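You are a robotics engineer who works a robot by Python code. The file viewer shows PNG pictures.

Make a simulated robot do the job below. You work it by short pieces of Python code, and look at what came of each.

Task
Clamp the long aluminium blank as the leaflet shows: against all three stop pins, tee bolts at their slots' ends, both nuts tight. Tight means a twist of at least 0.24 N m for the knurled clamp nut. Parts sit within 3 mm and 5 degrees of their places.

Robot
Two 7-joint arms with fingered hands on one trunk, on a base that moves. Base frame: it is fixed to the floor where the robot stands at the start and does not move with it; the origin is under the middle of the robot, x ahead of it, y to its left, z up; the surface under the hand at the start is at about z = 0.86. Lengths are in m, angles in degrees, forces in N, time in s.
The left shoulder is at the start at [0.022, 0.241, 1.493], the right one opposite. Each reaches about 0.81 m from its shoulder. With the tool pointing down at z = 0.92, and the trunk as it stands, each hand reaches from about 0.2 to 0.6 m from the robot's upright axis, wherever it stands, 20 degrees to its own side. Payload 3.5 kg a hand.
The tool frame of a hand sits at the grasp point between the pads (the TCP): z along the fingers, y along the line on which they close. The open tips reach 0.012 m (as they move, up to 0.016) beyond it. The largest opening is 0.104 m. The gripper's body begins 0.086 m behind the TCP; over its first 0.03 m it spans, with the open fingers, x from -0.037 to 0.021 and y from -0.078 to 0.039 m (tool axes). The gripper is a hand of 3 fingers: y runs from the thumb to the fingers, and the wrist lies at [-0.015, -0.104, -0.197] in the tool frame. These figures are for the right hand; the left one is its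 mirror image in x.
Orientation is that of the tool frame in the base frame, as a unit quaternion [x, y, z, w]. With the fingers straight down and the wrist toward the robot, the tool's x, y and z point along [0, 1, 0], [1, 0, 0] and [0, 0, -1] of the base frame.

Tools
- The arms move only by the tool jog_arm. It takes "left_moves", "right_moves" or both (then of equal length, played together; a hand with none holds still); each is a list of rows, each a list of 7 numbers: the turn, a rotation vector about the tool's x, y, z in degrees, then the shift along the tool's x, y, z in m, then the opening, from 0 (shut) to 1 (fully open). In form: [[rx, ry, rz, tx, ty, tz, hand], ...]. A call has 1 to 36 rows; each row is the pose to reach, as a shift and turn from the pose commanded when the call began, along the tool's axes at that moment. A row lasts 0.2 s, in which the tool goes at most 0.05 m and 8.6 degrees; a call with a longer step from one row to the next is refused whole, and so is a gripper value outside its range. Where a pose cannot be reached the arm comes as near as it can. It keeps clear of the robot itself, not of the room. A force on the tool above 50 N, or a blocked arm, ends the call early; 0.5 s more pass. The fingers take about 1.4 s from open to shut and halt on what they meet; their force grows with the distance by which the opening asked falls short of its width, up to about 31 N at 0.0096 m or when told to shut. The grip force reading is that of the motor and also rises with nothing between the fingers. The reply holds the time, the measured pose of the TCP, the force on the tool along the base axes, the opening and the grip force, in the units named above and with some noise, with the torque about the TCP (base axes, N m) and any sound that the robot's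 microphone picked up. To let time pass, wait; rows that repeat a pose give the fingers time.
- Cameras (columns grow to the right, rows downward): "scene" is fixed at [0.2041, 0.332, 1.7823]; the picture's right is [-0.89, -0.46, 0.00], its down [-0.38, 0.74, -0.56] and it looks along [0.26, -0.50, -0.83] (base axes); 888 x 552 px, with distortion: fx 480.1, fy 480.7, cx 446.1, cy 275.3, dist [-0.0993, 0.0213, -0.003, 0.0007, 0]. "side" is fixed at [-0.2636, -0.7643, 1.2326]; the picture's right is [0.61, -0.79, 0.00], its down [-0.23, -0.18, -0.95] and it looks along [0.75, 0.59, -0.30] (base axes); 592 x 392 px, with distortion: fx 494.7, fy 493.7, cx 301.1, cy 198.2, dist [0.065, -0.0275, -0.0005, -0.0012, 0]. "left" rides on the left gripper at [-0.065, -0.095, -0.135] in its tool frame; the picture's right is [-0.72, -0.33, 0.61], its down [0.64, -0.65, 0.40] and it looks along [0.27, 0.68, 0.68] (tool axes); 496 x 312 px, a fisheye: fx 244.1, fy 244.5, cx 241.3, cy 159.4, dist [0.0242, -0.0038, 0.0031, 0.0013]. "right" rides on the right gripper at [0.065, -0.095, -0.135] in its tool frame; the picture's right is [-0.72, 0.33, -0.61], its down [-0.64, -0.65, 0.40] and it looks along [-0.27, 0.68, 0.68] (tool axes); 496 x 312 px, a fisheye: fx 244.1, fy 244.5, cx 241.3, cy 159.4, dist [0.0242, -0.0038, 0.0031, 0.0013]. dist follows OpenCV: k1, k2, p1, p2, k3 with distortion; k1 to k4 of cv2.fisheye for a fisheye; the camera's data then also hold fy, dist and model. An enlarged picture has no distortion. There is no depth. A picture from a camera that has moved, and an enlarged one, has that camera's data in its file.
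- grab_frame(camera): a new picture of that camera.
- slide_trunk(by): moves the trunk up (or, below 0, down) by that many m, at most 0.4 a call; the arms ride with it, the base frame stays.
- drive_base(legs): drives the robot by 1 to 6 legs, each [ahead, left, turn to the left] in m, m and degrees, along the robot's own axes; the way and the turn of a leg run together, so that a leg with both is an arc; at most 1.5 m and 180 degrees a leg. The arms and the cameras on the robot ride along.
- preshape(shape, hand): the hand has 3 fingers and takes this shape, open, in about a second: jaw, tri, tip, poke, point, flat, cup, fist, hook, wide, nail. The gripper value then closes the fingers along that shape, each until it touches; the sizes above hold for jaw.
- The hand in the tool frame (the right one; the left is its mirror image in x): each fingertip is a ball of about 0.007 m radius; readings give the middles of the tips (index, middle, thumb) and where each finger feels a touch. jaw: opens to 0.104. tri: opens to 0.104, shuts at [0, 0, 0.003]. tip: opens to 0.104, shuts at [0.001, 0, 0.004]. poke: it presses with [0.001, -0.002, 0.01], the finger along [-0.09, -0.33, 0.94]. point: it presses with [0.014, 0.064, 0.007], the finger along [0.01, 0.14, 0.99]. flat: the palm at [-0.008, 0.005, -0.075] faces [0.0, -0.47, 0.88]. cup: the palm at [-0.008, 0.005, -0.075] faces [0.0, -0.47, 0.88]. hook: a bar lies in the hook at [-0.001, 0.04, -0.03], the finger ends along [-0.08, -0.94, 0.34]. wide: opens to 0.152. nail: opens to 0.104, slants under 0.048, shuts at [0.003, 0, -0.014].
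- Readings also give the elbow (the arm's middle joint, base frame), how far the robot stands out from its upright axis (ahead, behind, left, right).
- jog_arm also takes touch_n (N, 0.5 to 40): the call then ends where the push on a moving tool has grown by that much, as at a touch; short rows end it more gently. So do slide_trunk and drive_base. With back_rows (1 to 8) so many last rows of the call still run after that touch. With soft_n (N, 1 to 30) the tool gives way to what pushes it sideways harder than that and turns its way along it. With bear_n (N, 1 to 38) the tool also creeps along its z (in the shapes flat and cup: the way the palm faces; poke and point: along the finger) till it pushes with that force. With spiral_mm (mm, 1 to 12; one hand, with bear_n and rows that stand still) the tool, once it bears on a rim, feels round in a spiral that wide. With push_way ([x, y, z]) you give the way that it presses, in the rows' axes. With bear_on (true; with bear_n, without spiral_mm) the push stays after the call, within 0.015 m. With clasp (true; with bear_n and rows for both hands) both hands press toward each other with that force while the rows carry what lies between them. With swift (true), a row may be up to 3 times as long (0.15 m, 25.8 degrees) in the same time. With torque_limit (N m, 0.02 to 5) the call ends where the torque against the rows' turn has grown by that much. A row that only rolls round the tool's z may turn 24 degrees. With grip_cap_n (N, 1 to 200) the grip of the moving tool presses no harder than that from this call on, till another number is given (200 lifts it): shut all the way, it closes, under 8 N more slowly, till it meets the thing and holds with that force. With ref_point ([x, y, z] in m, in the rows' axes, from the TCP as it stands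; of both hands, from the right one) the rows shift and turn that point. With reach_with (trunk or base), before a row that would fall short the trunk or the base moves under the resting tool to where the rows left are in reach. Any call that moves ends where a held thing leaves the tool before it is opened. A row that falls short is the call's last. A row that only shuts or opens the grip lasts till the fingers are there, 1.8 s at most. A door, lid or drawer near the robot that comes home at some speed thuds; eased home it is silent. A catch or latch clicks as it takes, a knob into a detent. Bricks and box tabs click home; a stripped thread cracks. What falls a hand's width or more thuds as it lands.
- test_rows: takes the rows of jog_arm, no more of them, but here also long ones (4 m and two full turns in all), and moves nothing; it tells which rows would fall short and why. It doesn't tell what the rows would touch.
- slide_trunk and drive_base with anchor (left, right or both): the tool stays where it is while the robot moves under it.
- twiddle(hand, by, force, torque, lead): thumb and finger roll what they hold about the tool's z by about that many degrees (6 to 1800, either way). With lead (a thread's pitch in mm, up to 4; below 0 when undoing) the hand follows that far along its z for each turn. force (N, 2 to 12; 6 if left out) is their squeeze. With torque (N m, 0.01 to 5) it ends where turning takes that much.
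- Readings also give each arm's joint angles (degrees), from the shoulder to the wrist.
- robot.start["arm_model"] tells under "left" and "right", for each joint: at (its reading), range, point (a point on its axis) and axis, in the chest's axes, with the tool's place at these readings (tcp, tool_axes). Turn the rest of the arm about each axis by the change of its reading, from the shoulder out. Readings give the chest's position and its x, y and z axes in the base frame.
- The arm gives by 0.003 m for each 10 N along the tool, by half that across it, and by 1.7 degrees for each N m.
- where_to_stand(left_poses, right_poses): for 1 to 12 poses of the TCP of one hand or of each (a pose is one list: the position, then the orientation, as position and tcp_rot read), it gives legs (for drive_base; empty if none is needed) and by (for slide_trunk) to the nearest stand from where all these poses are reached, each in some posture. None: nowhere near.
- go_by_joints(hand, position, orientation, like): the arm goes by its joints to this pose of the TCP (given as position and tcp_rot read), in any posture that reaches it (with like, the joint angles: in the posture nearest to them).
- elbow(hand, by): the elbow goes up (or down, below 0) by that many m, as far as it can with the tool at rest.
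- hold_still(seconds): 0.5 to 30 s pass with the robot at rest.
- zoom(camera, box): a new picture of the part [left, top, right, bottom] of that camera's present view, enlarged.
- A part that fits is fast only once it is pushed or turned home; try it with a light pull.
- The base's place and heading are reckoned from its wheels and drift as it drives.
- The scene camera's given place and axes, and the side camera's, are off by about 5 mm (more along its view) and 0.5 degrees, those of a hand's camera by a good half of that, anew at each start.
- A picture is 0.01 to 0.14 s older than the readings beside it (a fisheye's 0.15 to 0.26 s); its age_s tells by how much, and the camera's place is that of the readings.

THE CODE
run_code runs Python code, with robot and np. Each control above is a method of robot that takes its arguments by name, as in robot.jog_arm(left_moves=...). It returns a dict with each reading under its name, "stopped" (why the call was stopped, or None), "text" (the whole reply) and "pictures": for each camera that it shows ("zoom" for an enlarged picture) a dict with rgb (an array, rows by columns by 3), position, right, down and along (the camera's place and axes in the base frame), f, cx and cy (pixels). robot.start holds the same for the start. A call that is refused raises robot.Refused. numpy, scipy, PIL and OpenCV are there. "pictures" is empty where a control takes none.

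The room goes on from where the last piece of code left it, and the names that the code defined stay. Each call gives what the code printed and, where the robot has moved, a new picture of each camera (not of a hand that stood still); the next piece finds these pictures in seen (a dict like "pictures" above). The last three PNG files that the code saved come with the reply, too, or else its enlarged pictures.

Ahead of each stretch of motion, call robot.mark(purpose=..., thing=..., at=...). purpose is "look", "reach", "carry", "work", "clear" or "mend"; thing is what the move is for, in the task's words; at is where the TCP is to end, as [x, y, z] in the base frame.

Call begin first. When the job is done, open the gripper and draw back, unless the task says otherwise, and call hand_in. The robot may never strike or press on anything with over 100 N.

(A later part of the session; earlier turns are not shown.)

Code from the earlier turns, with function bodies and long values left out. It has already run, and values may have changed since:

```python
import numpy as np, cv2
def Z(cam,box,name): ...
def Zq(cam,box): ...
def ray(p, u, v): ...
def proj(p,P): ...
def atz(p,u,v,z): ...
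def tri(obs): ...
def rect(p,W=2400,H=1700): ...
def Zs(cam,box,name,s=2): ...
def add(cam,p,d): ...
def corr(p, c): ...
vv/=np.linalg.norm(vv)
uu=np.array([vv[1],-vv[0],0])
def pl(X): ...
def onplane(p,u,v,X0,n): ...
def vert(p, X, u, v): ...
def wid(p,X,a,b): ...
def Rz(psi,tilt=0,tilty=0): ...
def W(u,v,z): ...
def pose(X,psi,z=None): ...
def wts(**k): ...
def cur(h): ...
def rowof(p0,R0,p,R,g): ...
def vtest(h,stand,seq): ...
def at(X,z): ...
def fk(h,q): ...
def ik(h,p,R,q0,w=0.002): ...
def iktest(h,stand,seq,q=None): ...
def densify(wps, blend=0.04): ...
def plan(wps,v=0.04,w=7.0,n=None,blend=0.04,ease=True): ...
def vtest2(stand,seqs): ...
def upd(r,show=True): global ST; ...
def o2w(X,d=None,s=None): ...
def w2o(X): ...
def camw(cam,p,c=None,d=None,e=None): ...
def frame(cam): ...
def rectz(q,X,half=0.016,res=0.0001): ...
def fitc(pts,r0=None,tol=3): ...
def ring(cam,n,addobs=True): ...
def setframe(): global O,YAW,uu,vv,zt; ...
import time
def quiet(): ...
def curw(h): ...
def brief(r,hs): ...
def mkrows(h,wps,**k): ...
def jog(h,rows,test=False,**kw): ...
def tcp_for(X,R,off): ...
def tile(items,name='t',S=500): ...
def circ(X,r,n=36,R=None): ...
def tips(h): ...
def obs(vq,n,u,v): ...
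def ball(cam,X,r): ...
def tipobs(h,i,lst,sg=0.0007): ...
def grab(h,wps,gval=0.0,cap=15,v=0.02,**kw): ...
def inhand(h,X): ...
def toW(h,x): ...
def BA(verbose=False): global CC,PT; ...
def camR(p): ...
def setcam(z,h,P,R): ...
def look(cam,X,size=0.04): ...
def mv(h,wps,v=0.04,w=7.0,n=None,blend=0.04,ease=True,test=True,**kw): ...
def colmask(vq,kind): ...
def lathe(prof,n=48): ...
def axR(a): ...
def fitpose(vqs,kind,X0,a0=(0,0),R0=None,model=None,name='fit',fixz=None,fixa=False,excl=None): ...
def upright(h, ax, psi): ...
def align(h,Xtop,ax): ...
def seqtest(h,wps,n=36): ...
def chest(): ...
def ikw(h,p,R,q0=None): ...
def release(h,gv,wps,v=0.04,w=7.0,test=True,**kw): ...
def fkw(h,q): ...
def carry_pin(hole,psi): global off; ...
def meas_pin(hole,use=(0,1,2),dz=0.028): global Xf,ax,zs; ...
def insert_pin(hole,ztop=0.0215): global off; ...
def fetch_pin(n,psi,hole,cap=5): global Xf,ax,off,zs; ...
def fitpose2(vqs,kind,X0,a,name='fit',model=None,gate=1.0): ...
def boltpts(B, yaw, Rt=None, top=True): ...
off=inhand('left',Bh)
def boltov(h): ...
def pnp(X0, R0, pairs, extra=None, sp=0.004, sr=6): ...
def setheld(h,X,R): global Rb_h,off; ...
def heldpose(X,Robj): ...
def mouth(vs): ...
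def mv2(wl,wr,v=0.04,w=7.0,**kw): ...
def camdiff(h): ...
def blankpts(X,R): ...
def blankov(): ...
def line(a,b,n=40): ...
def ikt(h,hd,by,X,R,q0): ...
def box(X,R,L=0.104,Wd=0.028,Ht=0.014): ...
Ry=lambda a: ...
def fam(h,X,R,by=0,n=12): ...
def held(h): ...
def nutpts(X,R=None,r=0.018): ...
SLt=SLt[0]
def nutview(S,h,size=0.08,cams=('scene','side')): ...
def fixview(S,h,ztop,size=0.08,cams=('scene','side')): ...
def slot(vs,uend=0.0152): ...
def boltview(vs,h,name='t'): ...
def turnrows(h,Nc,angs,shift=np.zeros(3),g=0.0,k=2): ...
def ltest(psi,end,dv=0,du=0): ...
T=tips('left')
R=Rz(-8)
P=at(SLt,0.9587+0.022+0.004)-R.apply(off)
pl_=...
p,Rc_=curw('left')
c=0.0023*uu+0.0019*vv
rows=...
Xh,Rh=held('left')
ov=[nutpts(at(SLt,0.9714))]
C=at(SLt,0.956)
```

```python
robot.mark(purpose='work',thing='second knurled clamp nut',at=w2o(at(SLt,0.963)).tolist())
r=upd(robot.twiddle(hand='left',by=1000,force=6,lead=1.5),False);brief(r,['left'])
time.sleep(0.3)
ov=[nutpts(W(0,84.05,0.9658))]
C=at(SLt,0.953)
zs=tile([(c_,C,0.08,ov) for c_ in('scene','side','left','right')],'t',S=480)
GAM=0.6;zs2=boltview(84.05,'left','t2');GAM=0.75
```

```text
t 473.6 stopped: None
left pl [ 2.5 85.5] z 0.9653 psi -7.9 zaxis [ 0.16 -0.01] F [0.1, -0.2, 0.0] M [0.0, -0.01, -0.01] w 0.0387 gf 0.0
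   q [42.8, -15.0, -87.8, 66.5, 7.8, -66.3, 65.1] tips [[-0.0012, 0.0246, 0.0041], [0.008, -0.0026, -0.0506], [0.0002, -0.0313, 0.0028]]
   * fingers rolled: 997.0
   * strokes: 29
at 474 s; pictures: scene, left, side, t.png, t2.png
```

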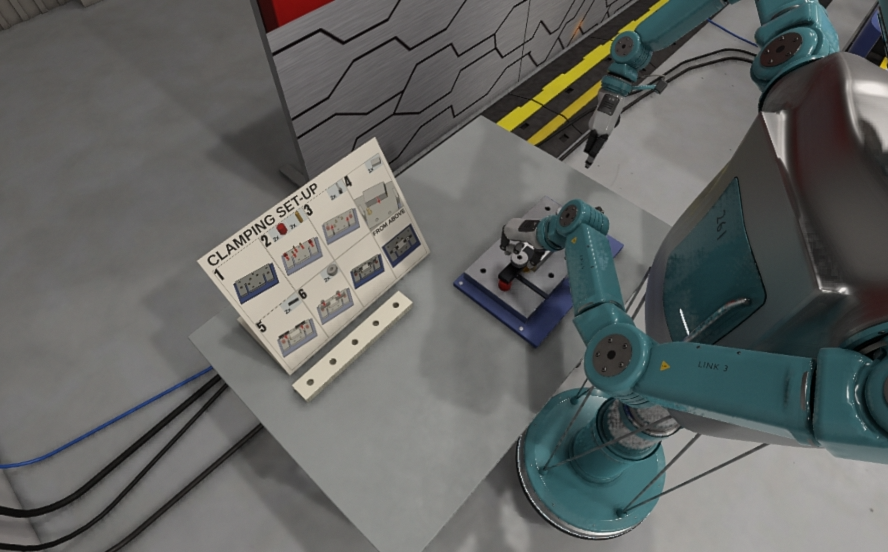

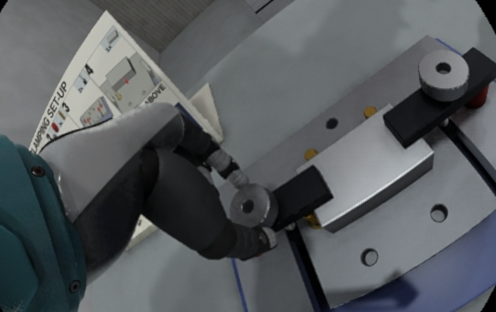

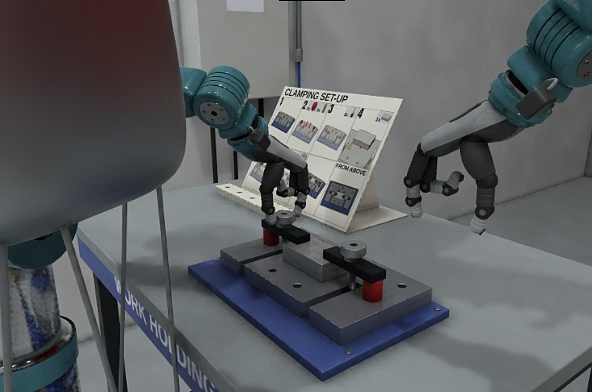

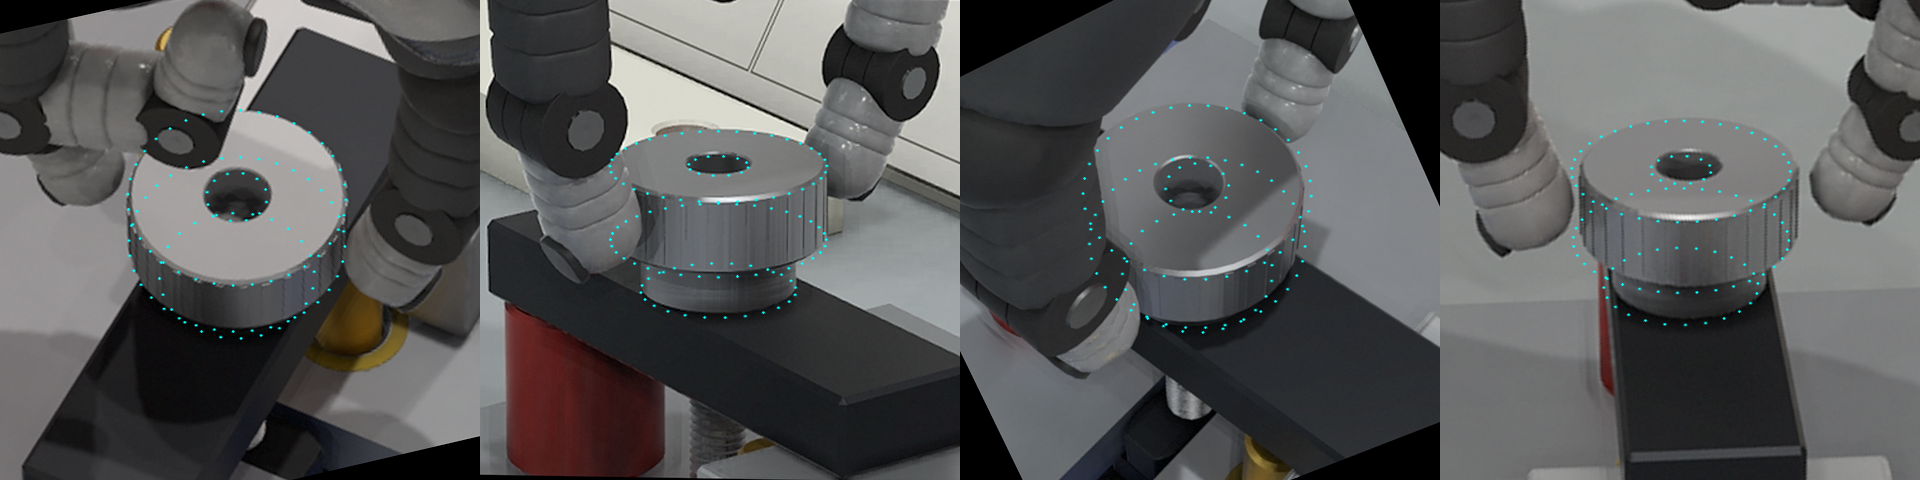

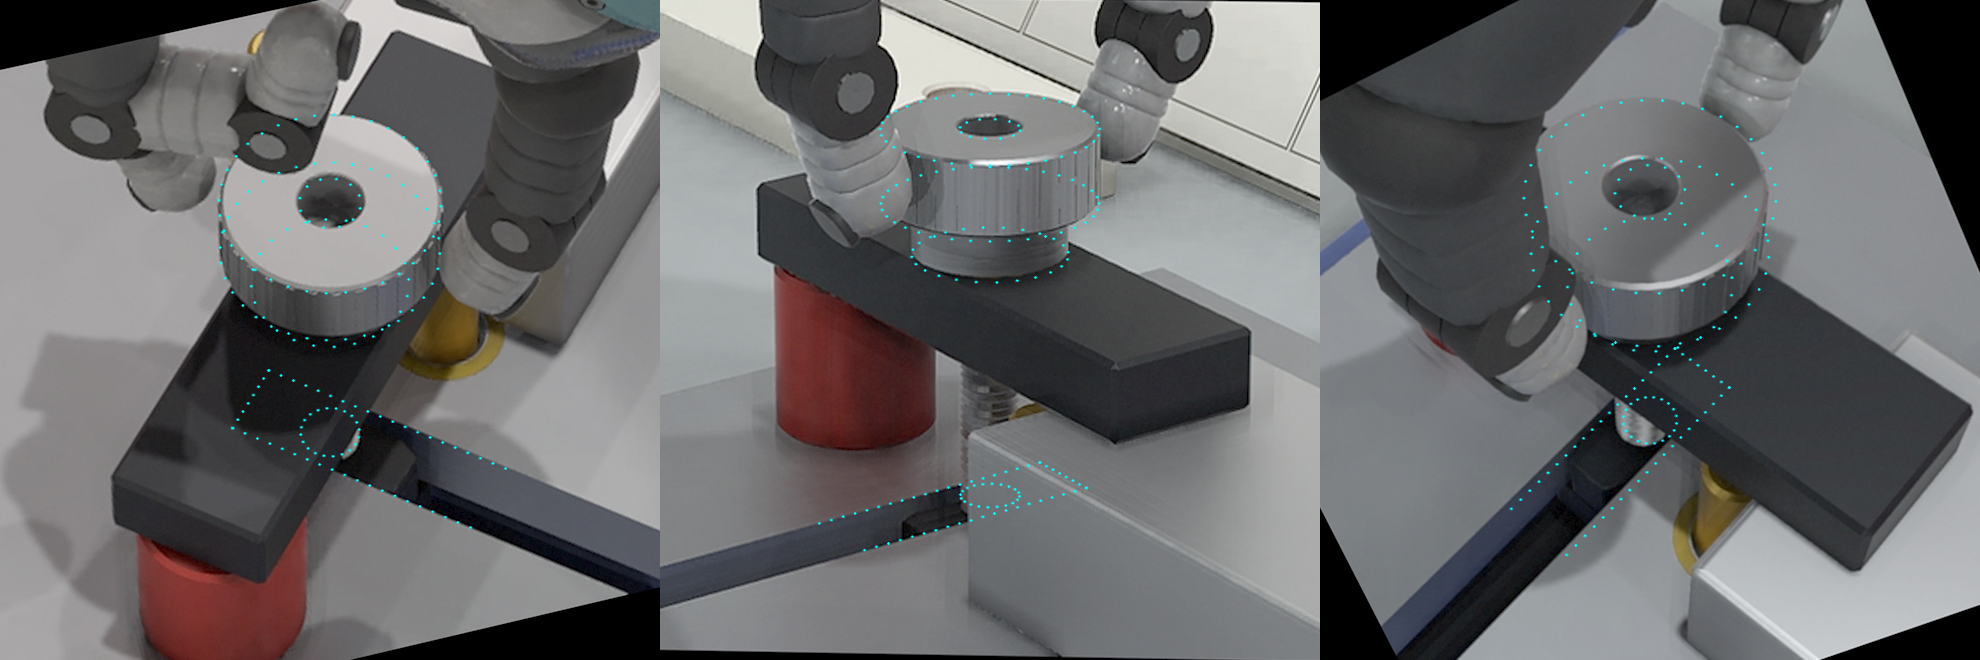

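```python
r=jog('left',[[0,0,0,0,0,0.0022,0.38],[0,0,0,0,0,0.0022,0.0]],grip_cap_n=12)
r=upd(robot.twiddle(hand='left',by=140,force=10),False);brief(r,['left'])
time.sleep(0.3)
N=W(0,84.05,0.9658);print(inhand('left',N))
T=tips('left');ov=[nutpts(N),T[0:1],T[2:3]]
zs=tile([(c_,N-[0,0,0.008],0.08,ov) for c_ in('scene','side','left')],'t',S=640)
GAM=0.6;zs2=boltview(84.05,'left','t2');GAM=0.75
```

```text
t 475.1 stopped: None
left pl [ 2.7 85.3] z 0.9623 psi -7.9 zaxis [ 0.16 -0.01] F [-0.1, -0.1, 0.5] M [0.01, -0.01, 0.03] w 0.029 gf 11.7
   q [42.6, -15.0, -87.8, 66.1, 7.7, -66.0, 65.2] tips [[-0.0001, 0.0183, 0.0038], [0.0092, -0.0046, -0.0518], [-0.0002, -0.028, 0.0033]]
   * left_touch: [[-0.0012, 0.0136, 0.0045], -, [-0.0004, -0.0218, 0.0035]]
   * left joints allow a turn about the tool's z of: [80.0, 0.0]
t 489.8 stopped: None
left pl [ 2.8 85.5] z 0.9625 psi -7.9 zaxis [ 0.16 -0.01] F [-0.7, 0.1, 0.6] M [-0.01, 0.0, 0.02] w 0.0379 gf 0.0
   q [42.6, -15.0, -87.8, 66.1, 7.7, -66.0, 65.2] tips [[-0.001, 0.0241, 0.0042], [0.0093, -0.0022, -0.0436], [0.0006, -0.0316, 0.0032]]
   * fingers rolled: 138.0
   * strokes: 7
[-0.0011 -0.003  -0.0033]
at 490 s; pictures: scene, side, t.png, t2.png
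```

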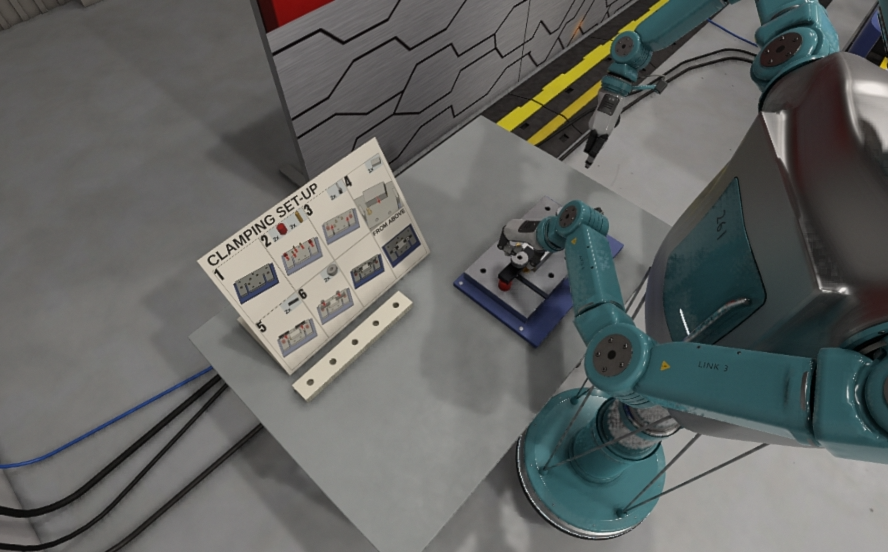

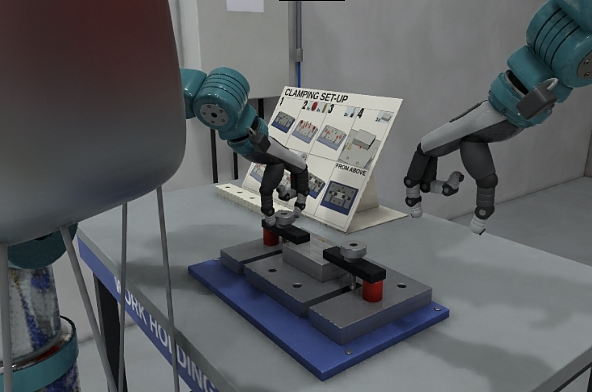

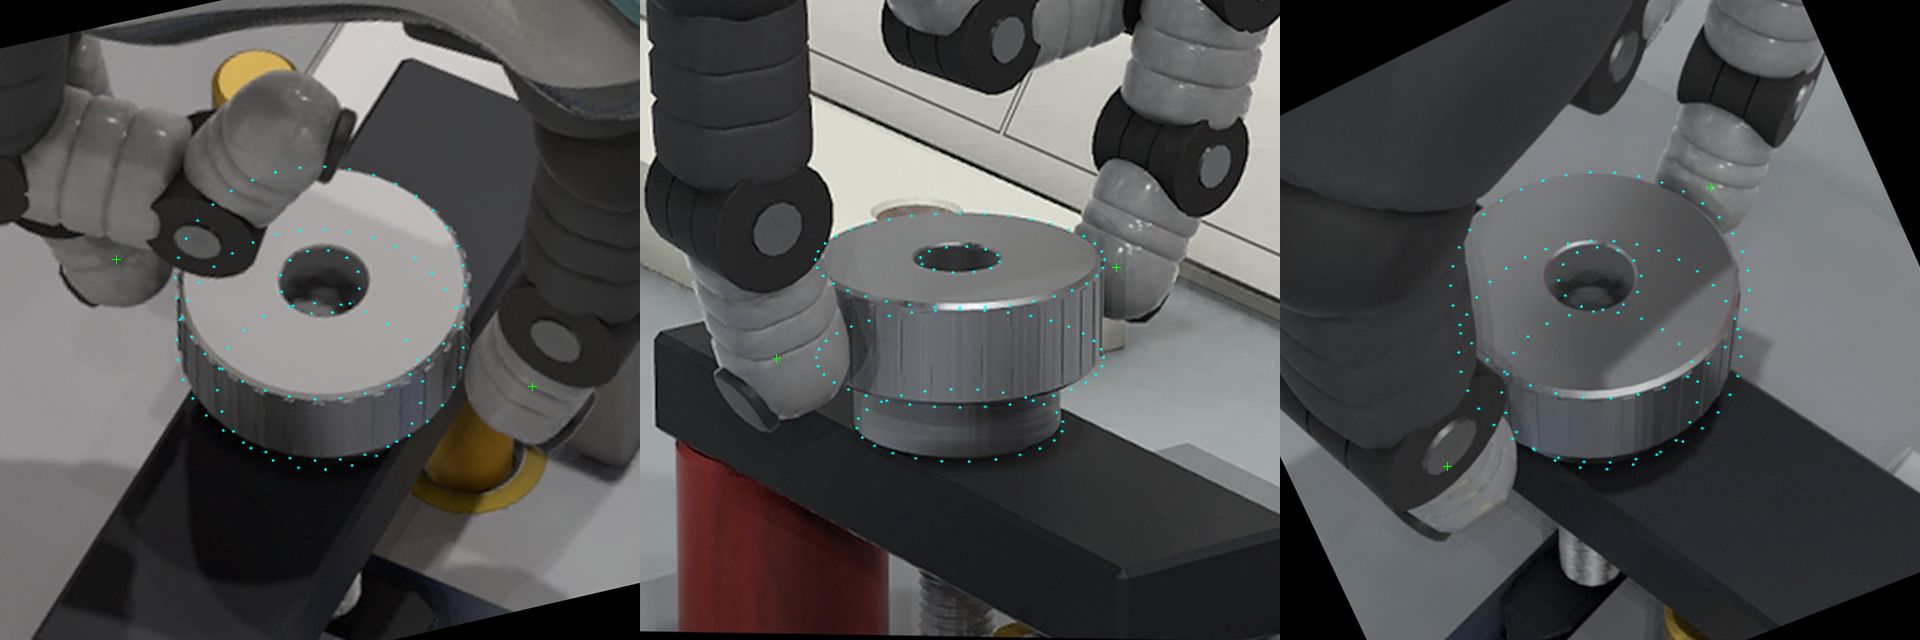

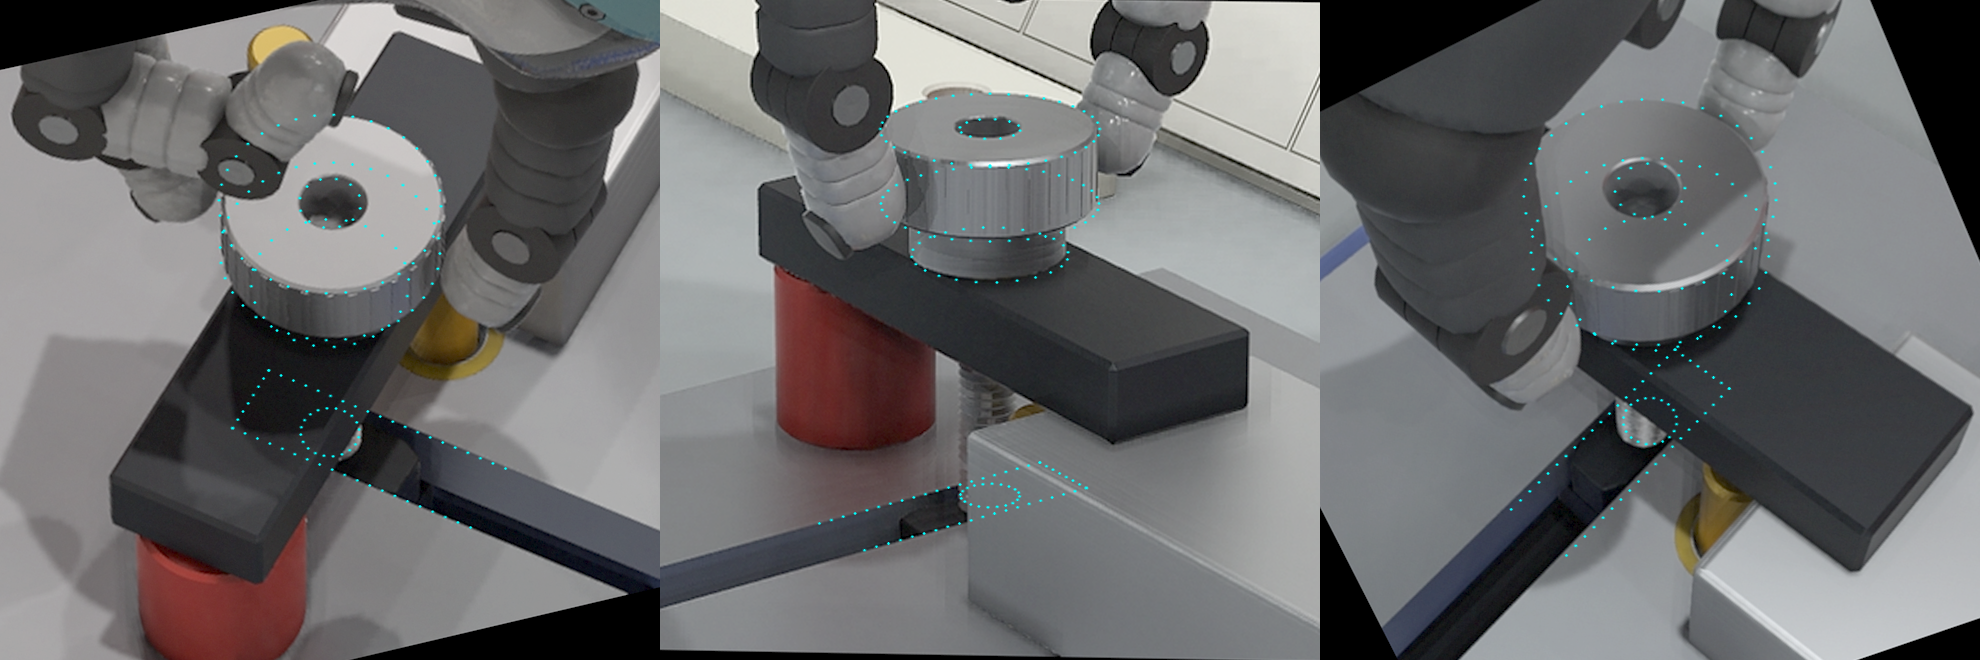

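```python
rows=[[0,0,0,0,0,0,0.0],[0,0,0,0,0,0,0.0]]+[[0,0,a,0,0,0,0.0] for a in [2]+list(np.arange(6,77,4.0))]
t=robot.test_rows(left_moves=rows)['text'];print(len(rows),t)
if 'every row is in reach' in t:
    r=jog('left',rows,grip_cap_n=18,torque_limit=0.40,ref_point=[0,-0.0037,0])
    ms=[]
    for i in range(3):
        r=upd(robot.hold_still(seconds=0.5),False);ms.append(r['left_moment'])
    print(ms,np.mean(ms,0));brief(r,['left'])
print(inhand('left',N))
T=tips('left');ov=[nutpts(N),T[0:1],T[2:3]]
zs=tile([(c_,N-[0,0,0.008],0.08,ov) for c_ in('scene','side','left')],'t',S=640)
```

```text
21 every row is in reach
left fingertips at the last pose, as now bent (base frame): [[0.337, -0.285, 0.959], [0.343, -0.258, 1.007], [0.331, -0.23, 0.96]]
t 494.4 stopped: stopped in row 12 (left hand): the torque grew by the amount asked; the commanded pose is now the measured one
left pl [ 0.4 78. ] z 0.962 psi -40.2 zaxis [-0.27 -0.5 ] F [-7.3, -7.0, 0.5] M [-0.06, 0.0, 0.12] w 0.0256 gf 18.4
   q [49.5, -9.5, -91.1, 67.1, 32.1, -46.5, 30.5] tips [[-0.0004, 0.0156, 0.0043], [0.0091, -0.0013, -0.0593], [0.003, -0.0259, 0.0023]]
   * left_touch: [[-0.0007, 0.0123, 0.0043], -, [0.0032, -0.0209, 0.0027]]
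   * left joints allow a turn about the tool's z of: [50.0, -30.0]
   * stopped in row 12 (left hand): the torque grew by the amount asked; the commanded pose is now the measured one
[[-0.05, -0.01, 0.06], [-0.03, 0.02, 0.03], [-0.03, 0.0, -0.01]] [-0.0367  0.0033  0.0267]
t 495.9 stopped: None
left pl [ 0.6 77.6] z 0.962 psi -40.6 zaxis [-0.33 -0.66] F [-6.4, -7.5, -0.3] M [-0.03, 0.0, -0.01] w 0.0256 gf 18.6
   q [49.6, -9.5, -91.1, 67.0, 32.5, -46.3, 30.0] tips [[-0.0003, 0.0158, 0.0052], [0.0076, -0.0019, -0.0582], [0.0017, -0.0257, 0.003]]
   * left_mean force: [-6.54, -7.76, -0.14]
   * left_touch: [[0.0012, 0.0114, 0.0038], -, [0.0034, -0.0214, 0.0034]]
   * right_mean force: [0.0, 0.15, 0.32]
[ 0.0055 -0.0033 -0.0039]
at 496 s; pictures: scene, left, side, t.png
```

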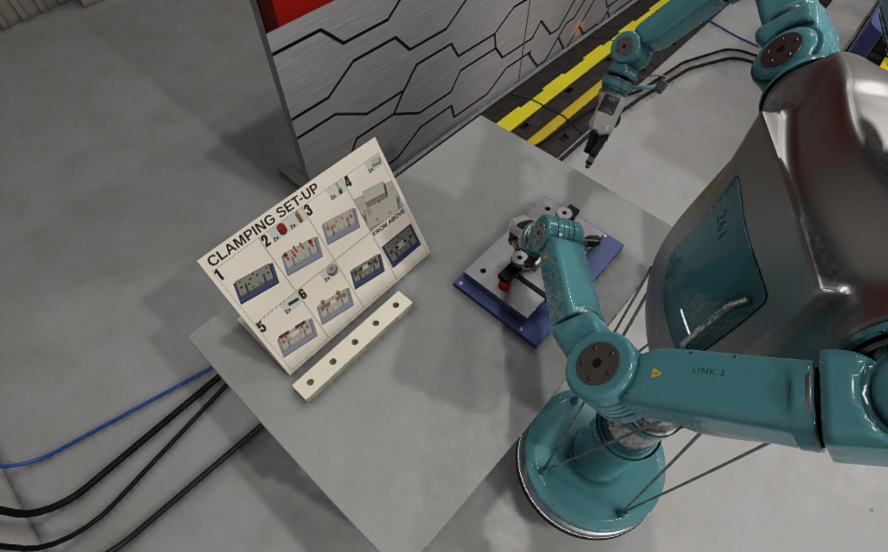

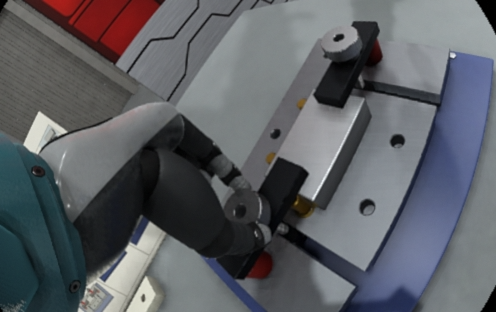

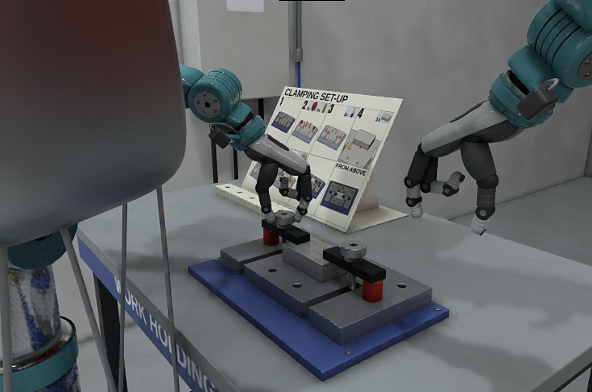

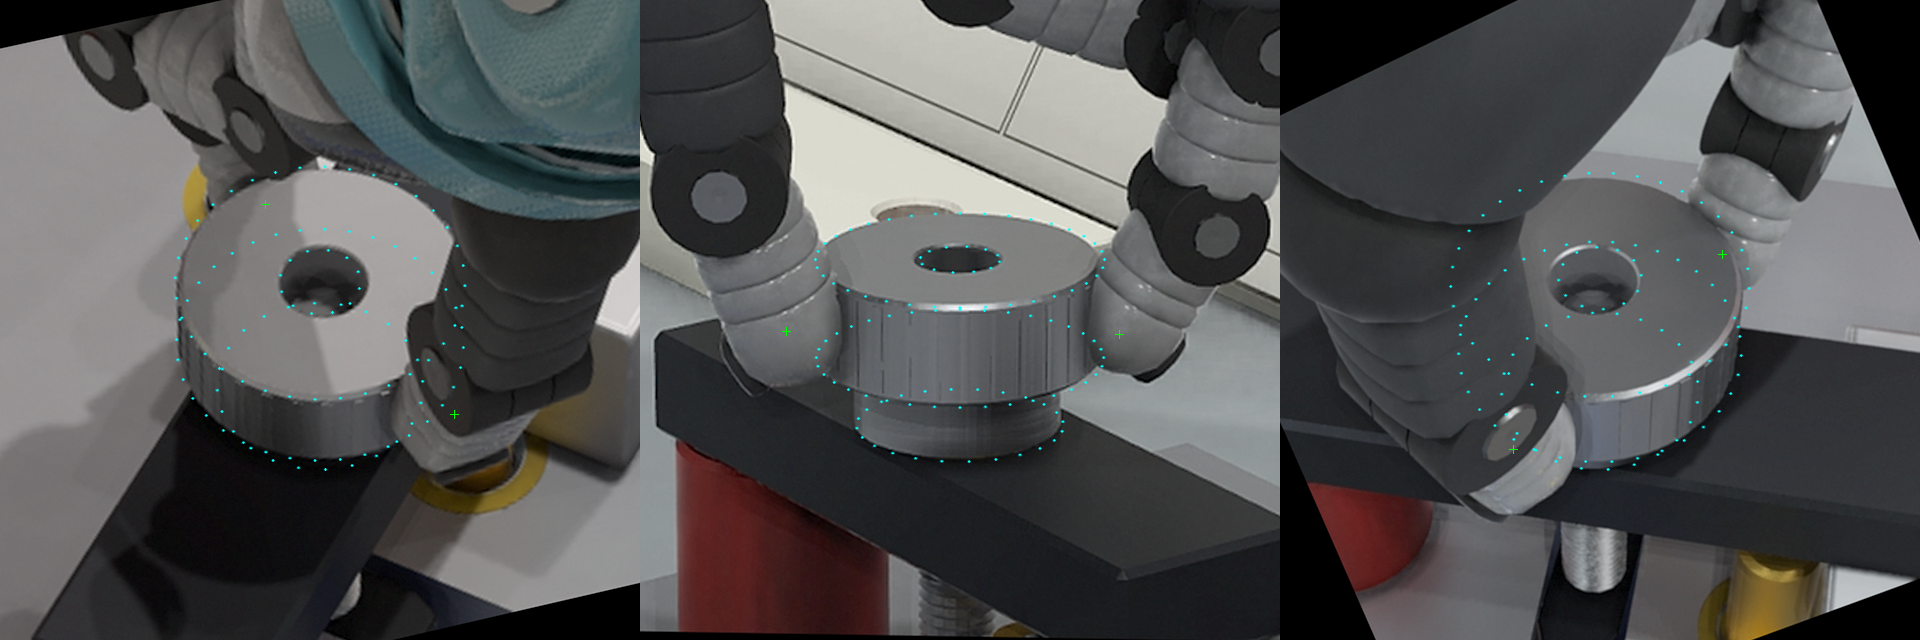

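```python
robot.mark(purpose='mend',thing='second knurled clamp nut',at=w2o(at(N,0.962)).tolist())
r=jog('left',[[0,0,0,0.001,0,0,0.44],[0,0,0,0.003,-0.0005,0,0.46],[0,0,0,0.005,-0.001,0,0.46]]);time.sleep(0.7)
N=W(-0.3,84.05,0.9658)
print(inhand('left',N))
T=tips('left');ov=[nutpts(N),T[0:1],T[2:3]]
zs=tile([(c_,N-[0,0,0.008],0.08,ov) for c_ in('scene','side','left')],'t',S=640)
```

```text
t 497.0 stopped: None
left pl [ 4.5 89.9] z 0.9623 psi -40.2 zaxis [-0.1  -0.05] F [0.0, -0.1, 0.1] M [0.02, 0.01, 0.02] w 0.0463 gf 0.1
   q [50.1, -8.7, -90.8, 67.1, 32.9, -46.3, 29.4] tips [[-0.0003, 0.0299, 0.0036], [0.0077, -0.0034, -0.0546], [0.002, -0.0338, 0.0031]]
   * left joints allow a turn about the tool's z of: [50.0, -30.0]
[-0.0073 -0.0018 -0.0035]
at 497 s; pictures: scene, left, side, t.png
```

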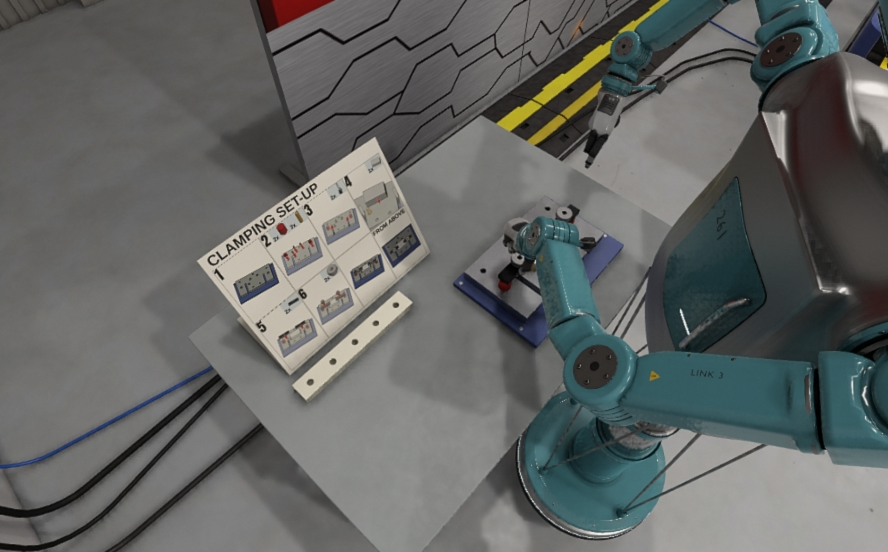

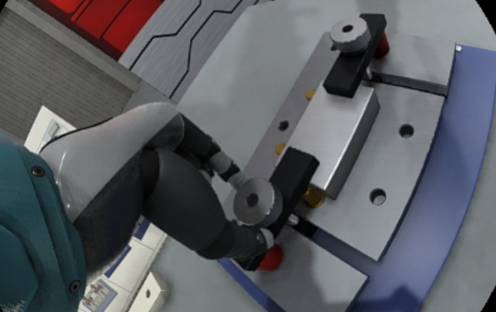

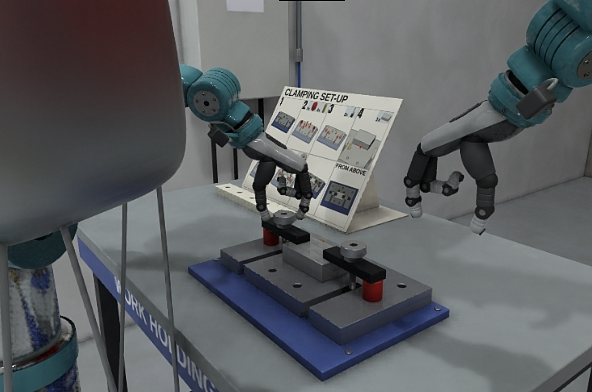

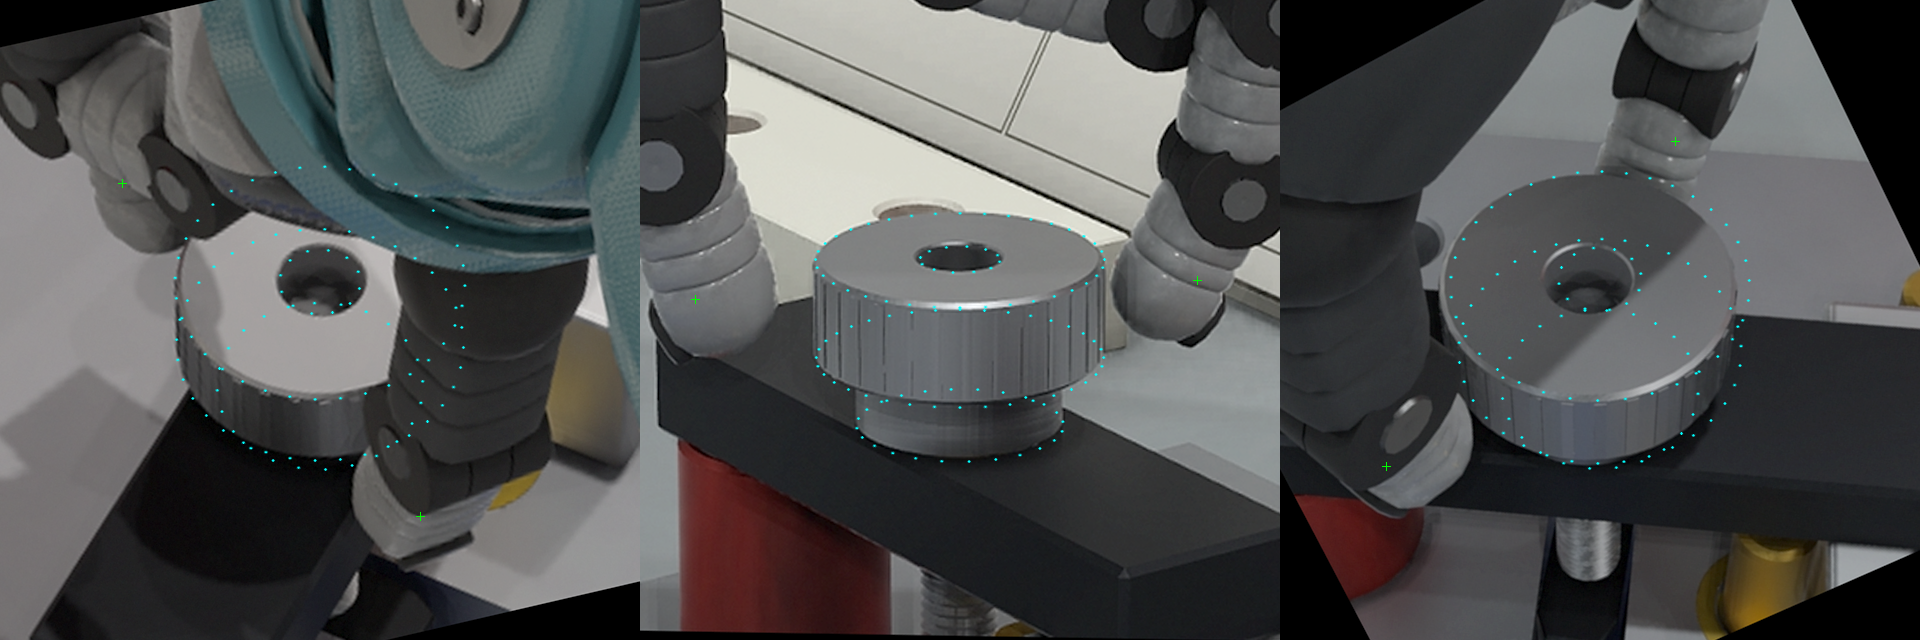

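```python
robot.mark(purpose='work',thing='second knurled clamp nut',at=w2o(at(N,0.962)).tolist())
r=jog('left',[[0,0,0,-0.003,0,0,0.44],[0,0,0,-0.0055,0,0,0.40],[0,0,0,-0.0055,0,0,0.0],[0,0,0,-0.0055,0,0,0.0]],grip_cap_n=18);time.sleep(0.3)
print(inhand('left',N))
T=tips('left');ov=[nutpts(N),T[0:1],T[2:3]]
zs=tile([(c_,N-[0,0,0.008],0.08,ov) for c_ in('scene','side','left')],'t',S=640)
```

```text
t 499.4 stopped: None
left pl [ 1.5 85.2] z 0.9627 psi -40.1 zaxis [-0.16 -0.2 ] F [0.6, -0.3, -0.4] M [-0.01, -0.02, 0.05] w 0.0288 gf 17.4
   q [49.7, -9.0, -90.9, 67.3, 32.1, -46.7, 30.1] tips [[-0.0001, 0.0187, 0.004], [0.0094, -0.0036, -0.0552], [-0.0004, -0.0249, 0.0031]]
   * left_mean force: [0.85, 0.25, 0.14]
   * left_touch: [[0.0004, 0.015, 0.0042], -, [-0.0004, -0.0204, 0.0029]]
   * right_mean force: [-0.05, 0.14, 0.08]
   * left joints allow a turn about the tool's z of: [50.0, -30.0]
[-0.0018 -0.0011 -0.0031]
at 499 s; pictures: scene, left, side, t.png
```

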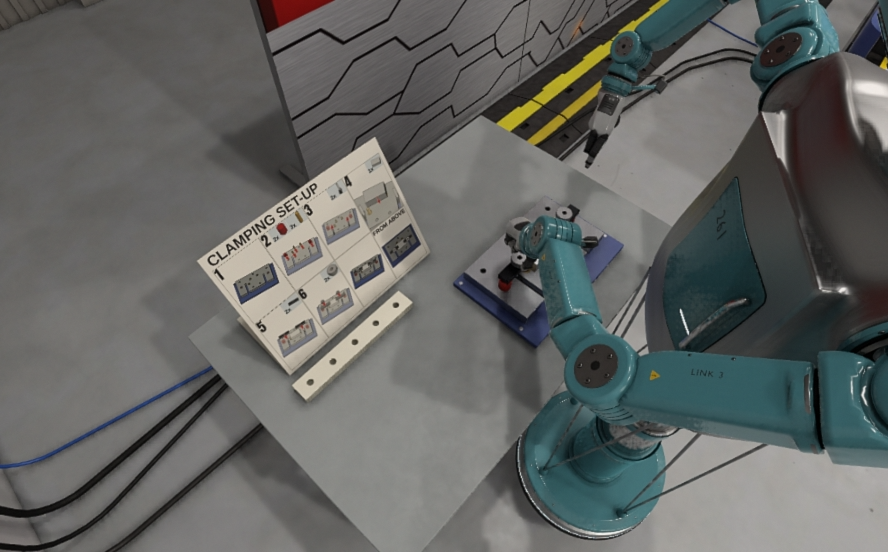

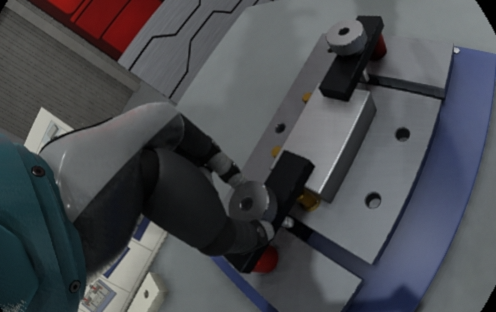

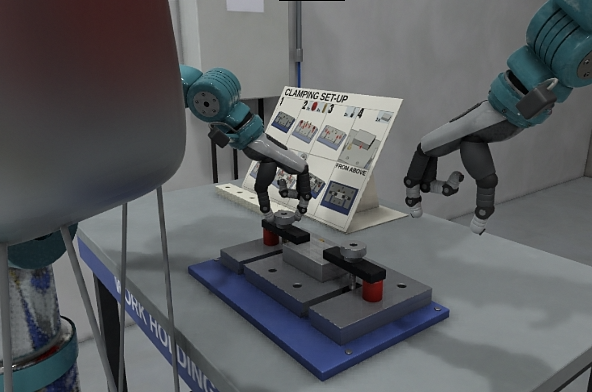

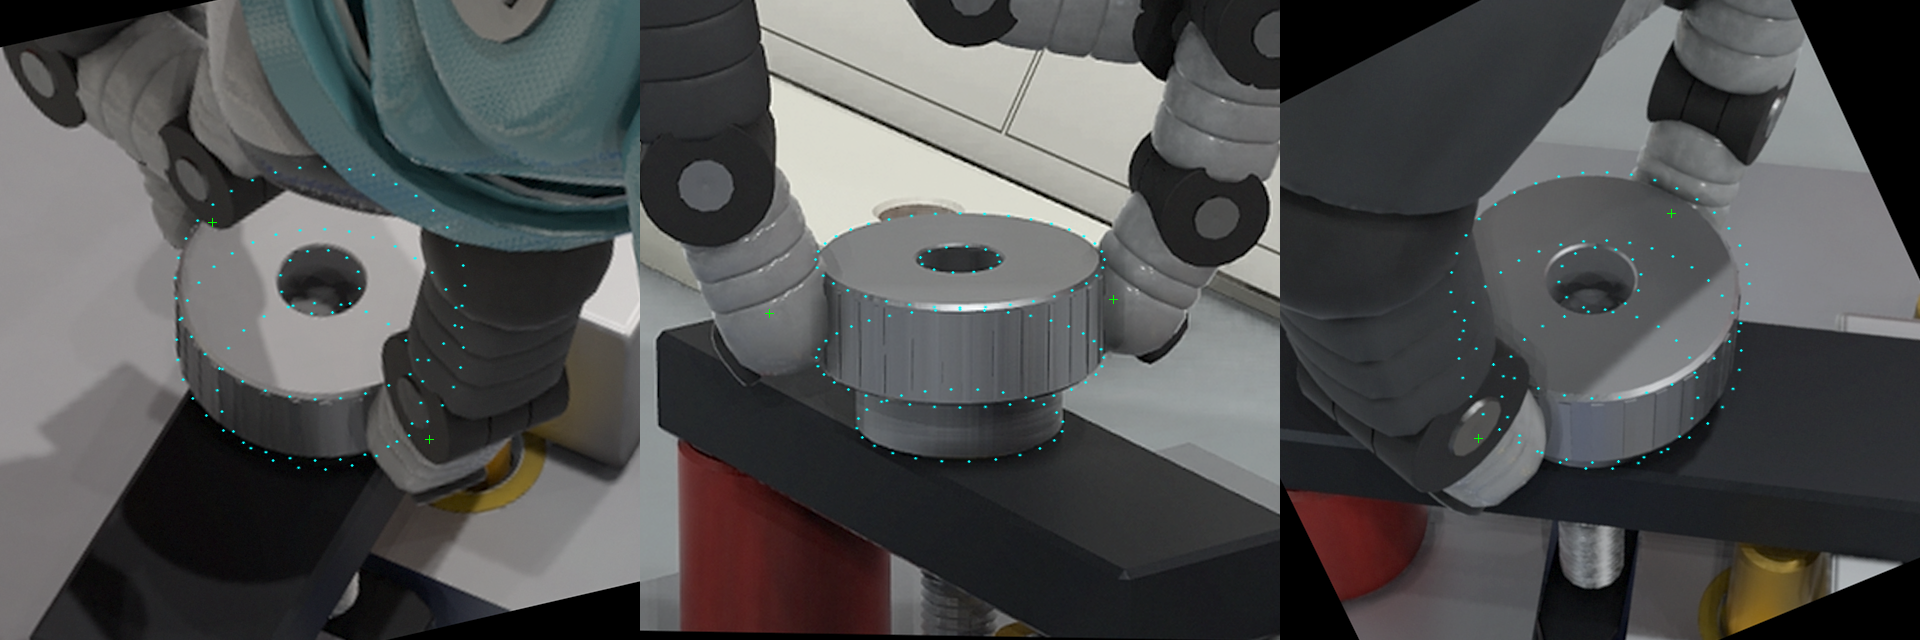

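```python
rows=[[0,0,a,0,0,0,0.0] for a in np.arange(1.5,40,1.5)]
r=jog('left',rows,torque_limit=0.35,ref_point=[0,-0.0025,0])
ms=[r['left_moment']]
for i in range(3):
    r=upd(robot.hold_still(seconds=0.5),False);ms.append(r['left_moment'])
print(ms,np.mean(ms,0));brief(r,['left'])
print(inhand('left',N))
T=tips('left');ov=[nutpts(N),T[0:1],T[2:3]]
zs=tile([(c_,N-[0,0,0.008],0.08,ov) for c_ in('scene','side','left')],'t',S=640)
```

```text
t 507.5 stopped: stopped in row 21 (left hand): the torque grew by the amount asked; the commanded pose is now the measured one
left pl [ 2.4 82.3] z 0.9634 psi -68.8 zaxis [-0.09 -0.13] F [-3.2, 0.0, 0.3] M [-0.01, 0.02, 0.26] w 0.0286 gf 18.1
   q [54.8, -11.5, -92.1, 55.2, 71.4, -39.8, -23.4] tips [[0.0, 0.0181, 0.004], [0.0093, -0.0013, -0.0573], [-0.0004, -0.0249, 0.0031]]
   * left_touch: [[0.0005, 0.015, 0.0044], -, [0.0, -0.021, 0.0036]]
   * left joints allow a turn about the tool's z of: [20.0, -60.0]
   * stopped in row 21 (left hand): the torque grew by the amount asked; the commanded pose is now the measured one
[[-0.01, 0.02, 0.26], [0.0, 0.01, 0.22], [-0.03, -0.01, 0.23], [0.01, 0.04, 0.28]] [-0.0075  0.015   0.2475]
t 509.1 stopped: None
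left pl [ 2.4 82.3] z 0.9634 psi -68.9 zaxis [-0.11 -0.02] F [-2.8, 0.9, 0.6] M [0.01, 0.04, 0.28] w 0.0286 gf 17.6
   q [54.8, -11.5, -92.1, 55.2, 71.5, -39.9, -23.5] tips [[0.0, 0.0181, 0.004], [0.0093, -0.0013, -0.0573], [-0.0004, -0.0249, 0.0031]]
   * left_mean force: [-3.22, 0.27, -0.05]
   * left_touch: [[0.0, 0.0152, 0.0044], -, [0.0, -0.0212, 0.0026]]
   * right_mean force: [-0.05, 0.04, 0.46]
[-0.0012 -0.003  -0.0024]
at 509 s; pictures: scene, left, side, t.png
```

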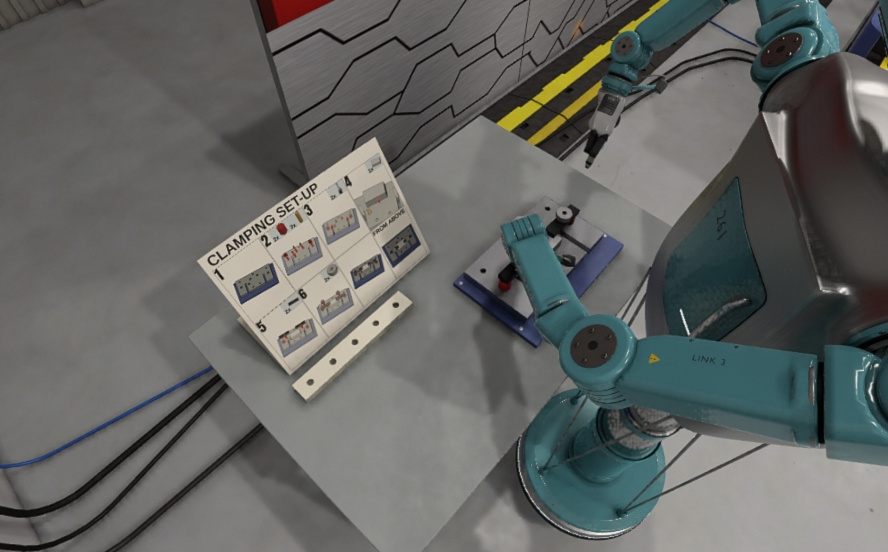

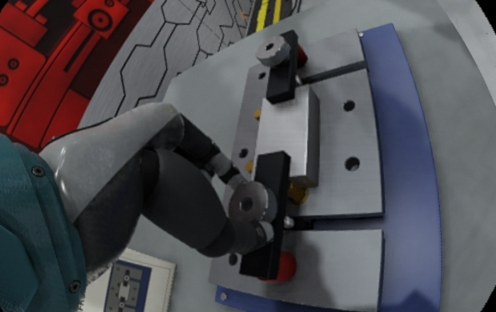

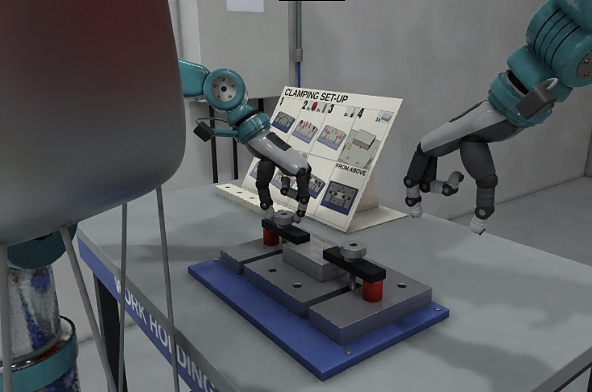

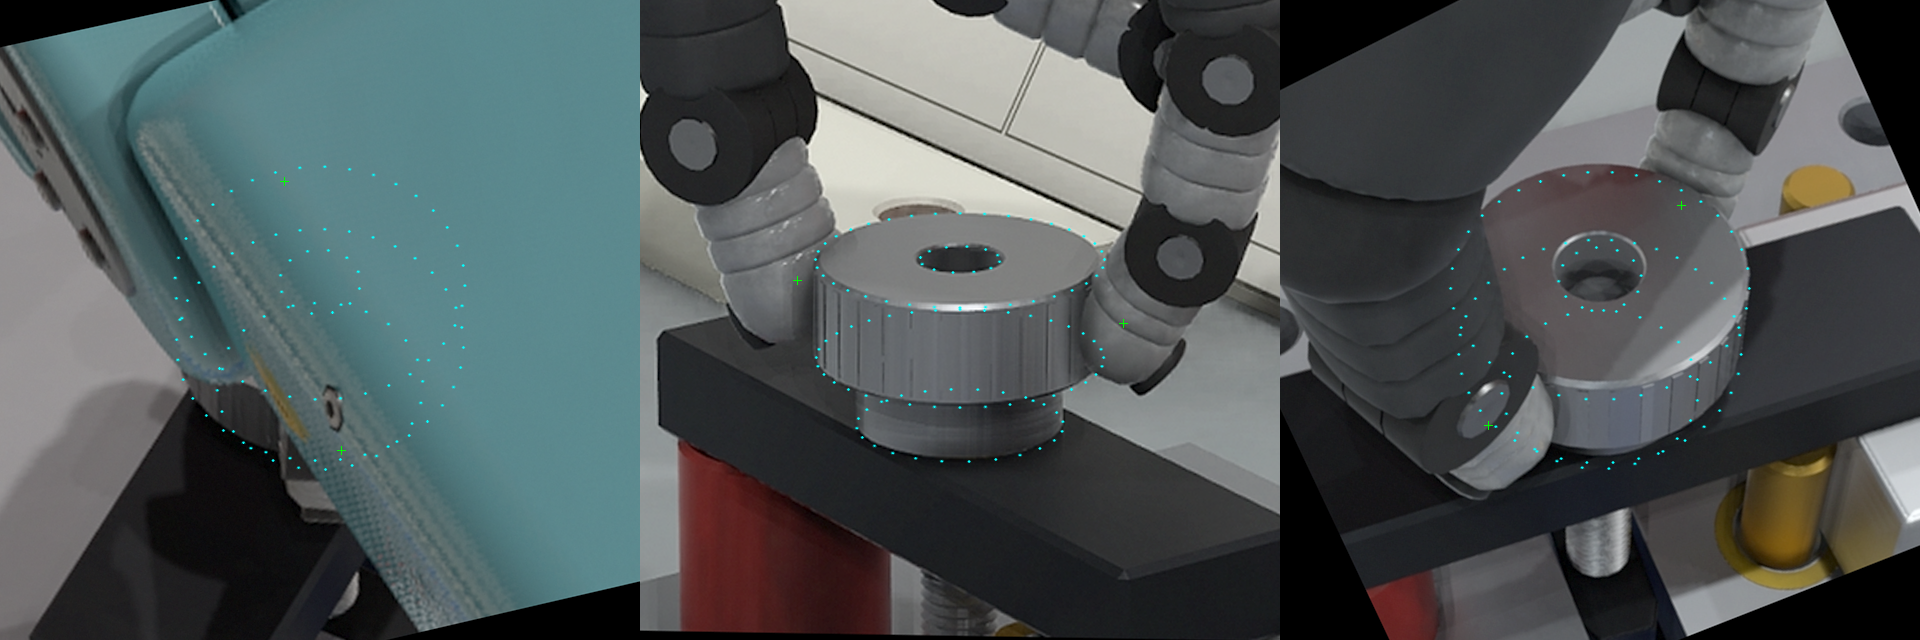

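```python
A=np.arange(1.5,18.1,1.5)
rows=[[0,0,a,0.0015*min(1,a/9),0,0,0.0] for a in A]
t=robot.test_rows(left_moves=rows)['text'];print(t)
assert 'every row is in reach' in t
r=jog('left',rows,torque_limit=0.28,ref_point=[0,-0.0025,0])
ms=[r['left_moment']]
for i in range(3):
    r=upd(robot.hold_still(seconds=0.5),False);ms.append(r['left_moment'])
print(ms,np.mean(ms,0));brief(r,['left'])
print(inhand('left',N))
T=tips('left');ov=[nutpts(N),T[0:1],T[2:3]]
zs=tile([(c_,N-[0,0,0.008],0.08,ov) for c_ in('right','side','left')],'t',S=640)
```

```text
every row is in reach
left fingertips at the last pose, as now bent (base frame): [[0.336, -0.279, 0.959], [0.344, -0.259, 1.021], [0.334, -0.236, 0.96]]
t 511.8 stopped: None
left pl [ 5.3 85.8] z 0.9634 psi -86.7 zaxis [ 0.12 -0.23] F [5.7, -1.2, -0.7] M [-0.01, -0.02, 0.29] w 0.0268 gf 17.3
   q [54.3, -18.8, -84.7, 37.8, 87.9, -50.3, -61.3] tips [[-0.0008, 0.0187, 0.0046], [0.0091, -0.0026, -0.0577], [0.001, -0.0237, 0.0032]]
   * left_touch: [[-0.0012, 0.015, 0.0033], -, [-0.0005, -0.0195, 0.0031]]
   * left joints allow a turn about the tool's z of: [0.0, -20.0]
[[-0.01, -0.02, 0.29], [-0.01, -0.04, 0.24], [-0.02, -0.03, 0.22], [0.0, 0.01, 0.2]] [-0.01   -0.02    0.2375]
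t 513.3 stopped: None
left pl [ 5.2 85.6] z 0.9634 psi -86.8 zaxis [ 0.12 -0.11] F [5.2, -0.8, 0.1] M [0.0, 0.01, 0.2] w 0.0268 gf 17.7
   q [54.3, -18.9, -84.7, 37.7, 87.9, -50.4, -61.4] tips [[-0.0008, 0.0187, 0.0046], [0.0088, -0.003, -0.0589], [0.0009, -0.0228, 0.0032]]
   * left_mean force: [5.01, -0.45, 0.16]
   * left_touch: [[-0.001, 0.0151, 0.0042], -, [0.001, -0.0186, 0.0027]]
   * right_mean force: [-0.31, 0.1, -0.03]
[-0.0057 -0.0002 -0.0024]
at 513 s; pictures: scene, left, side, t.png
```

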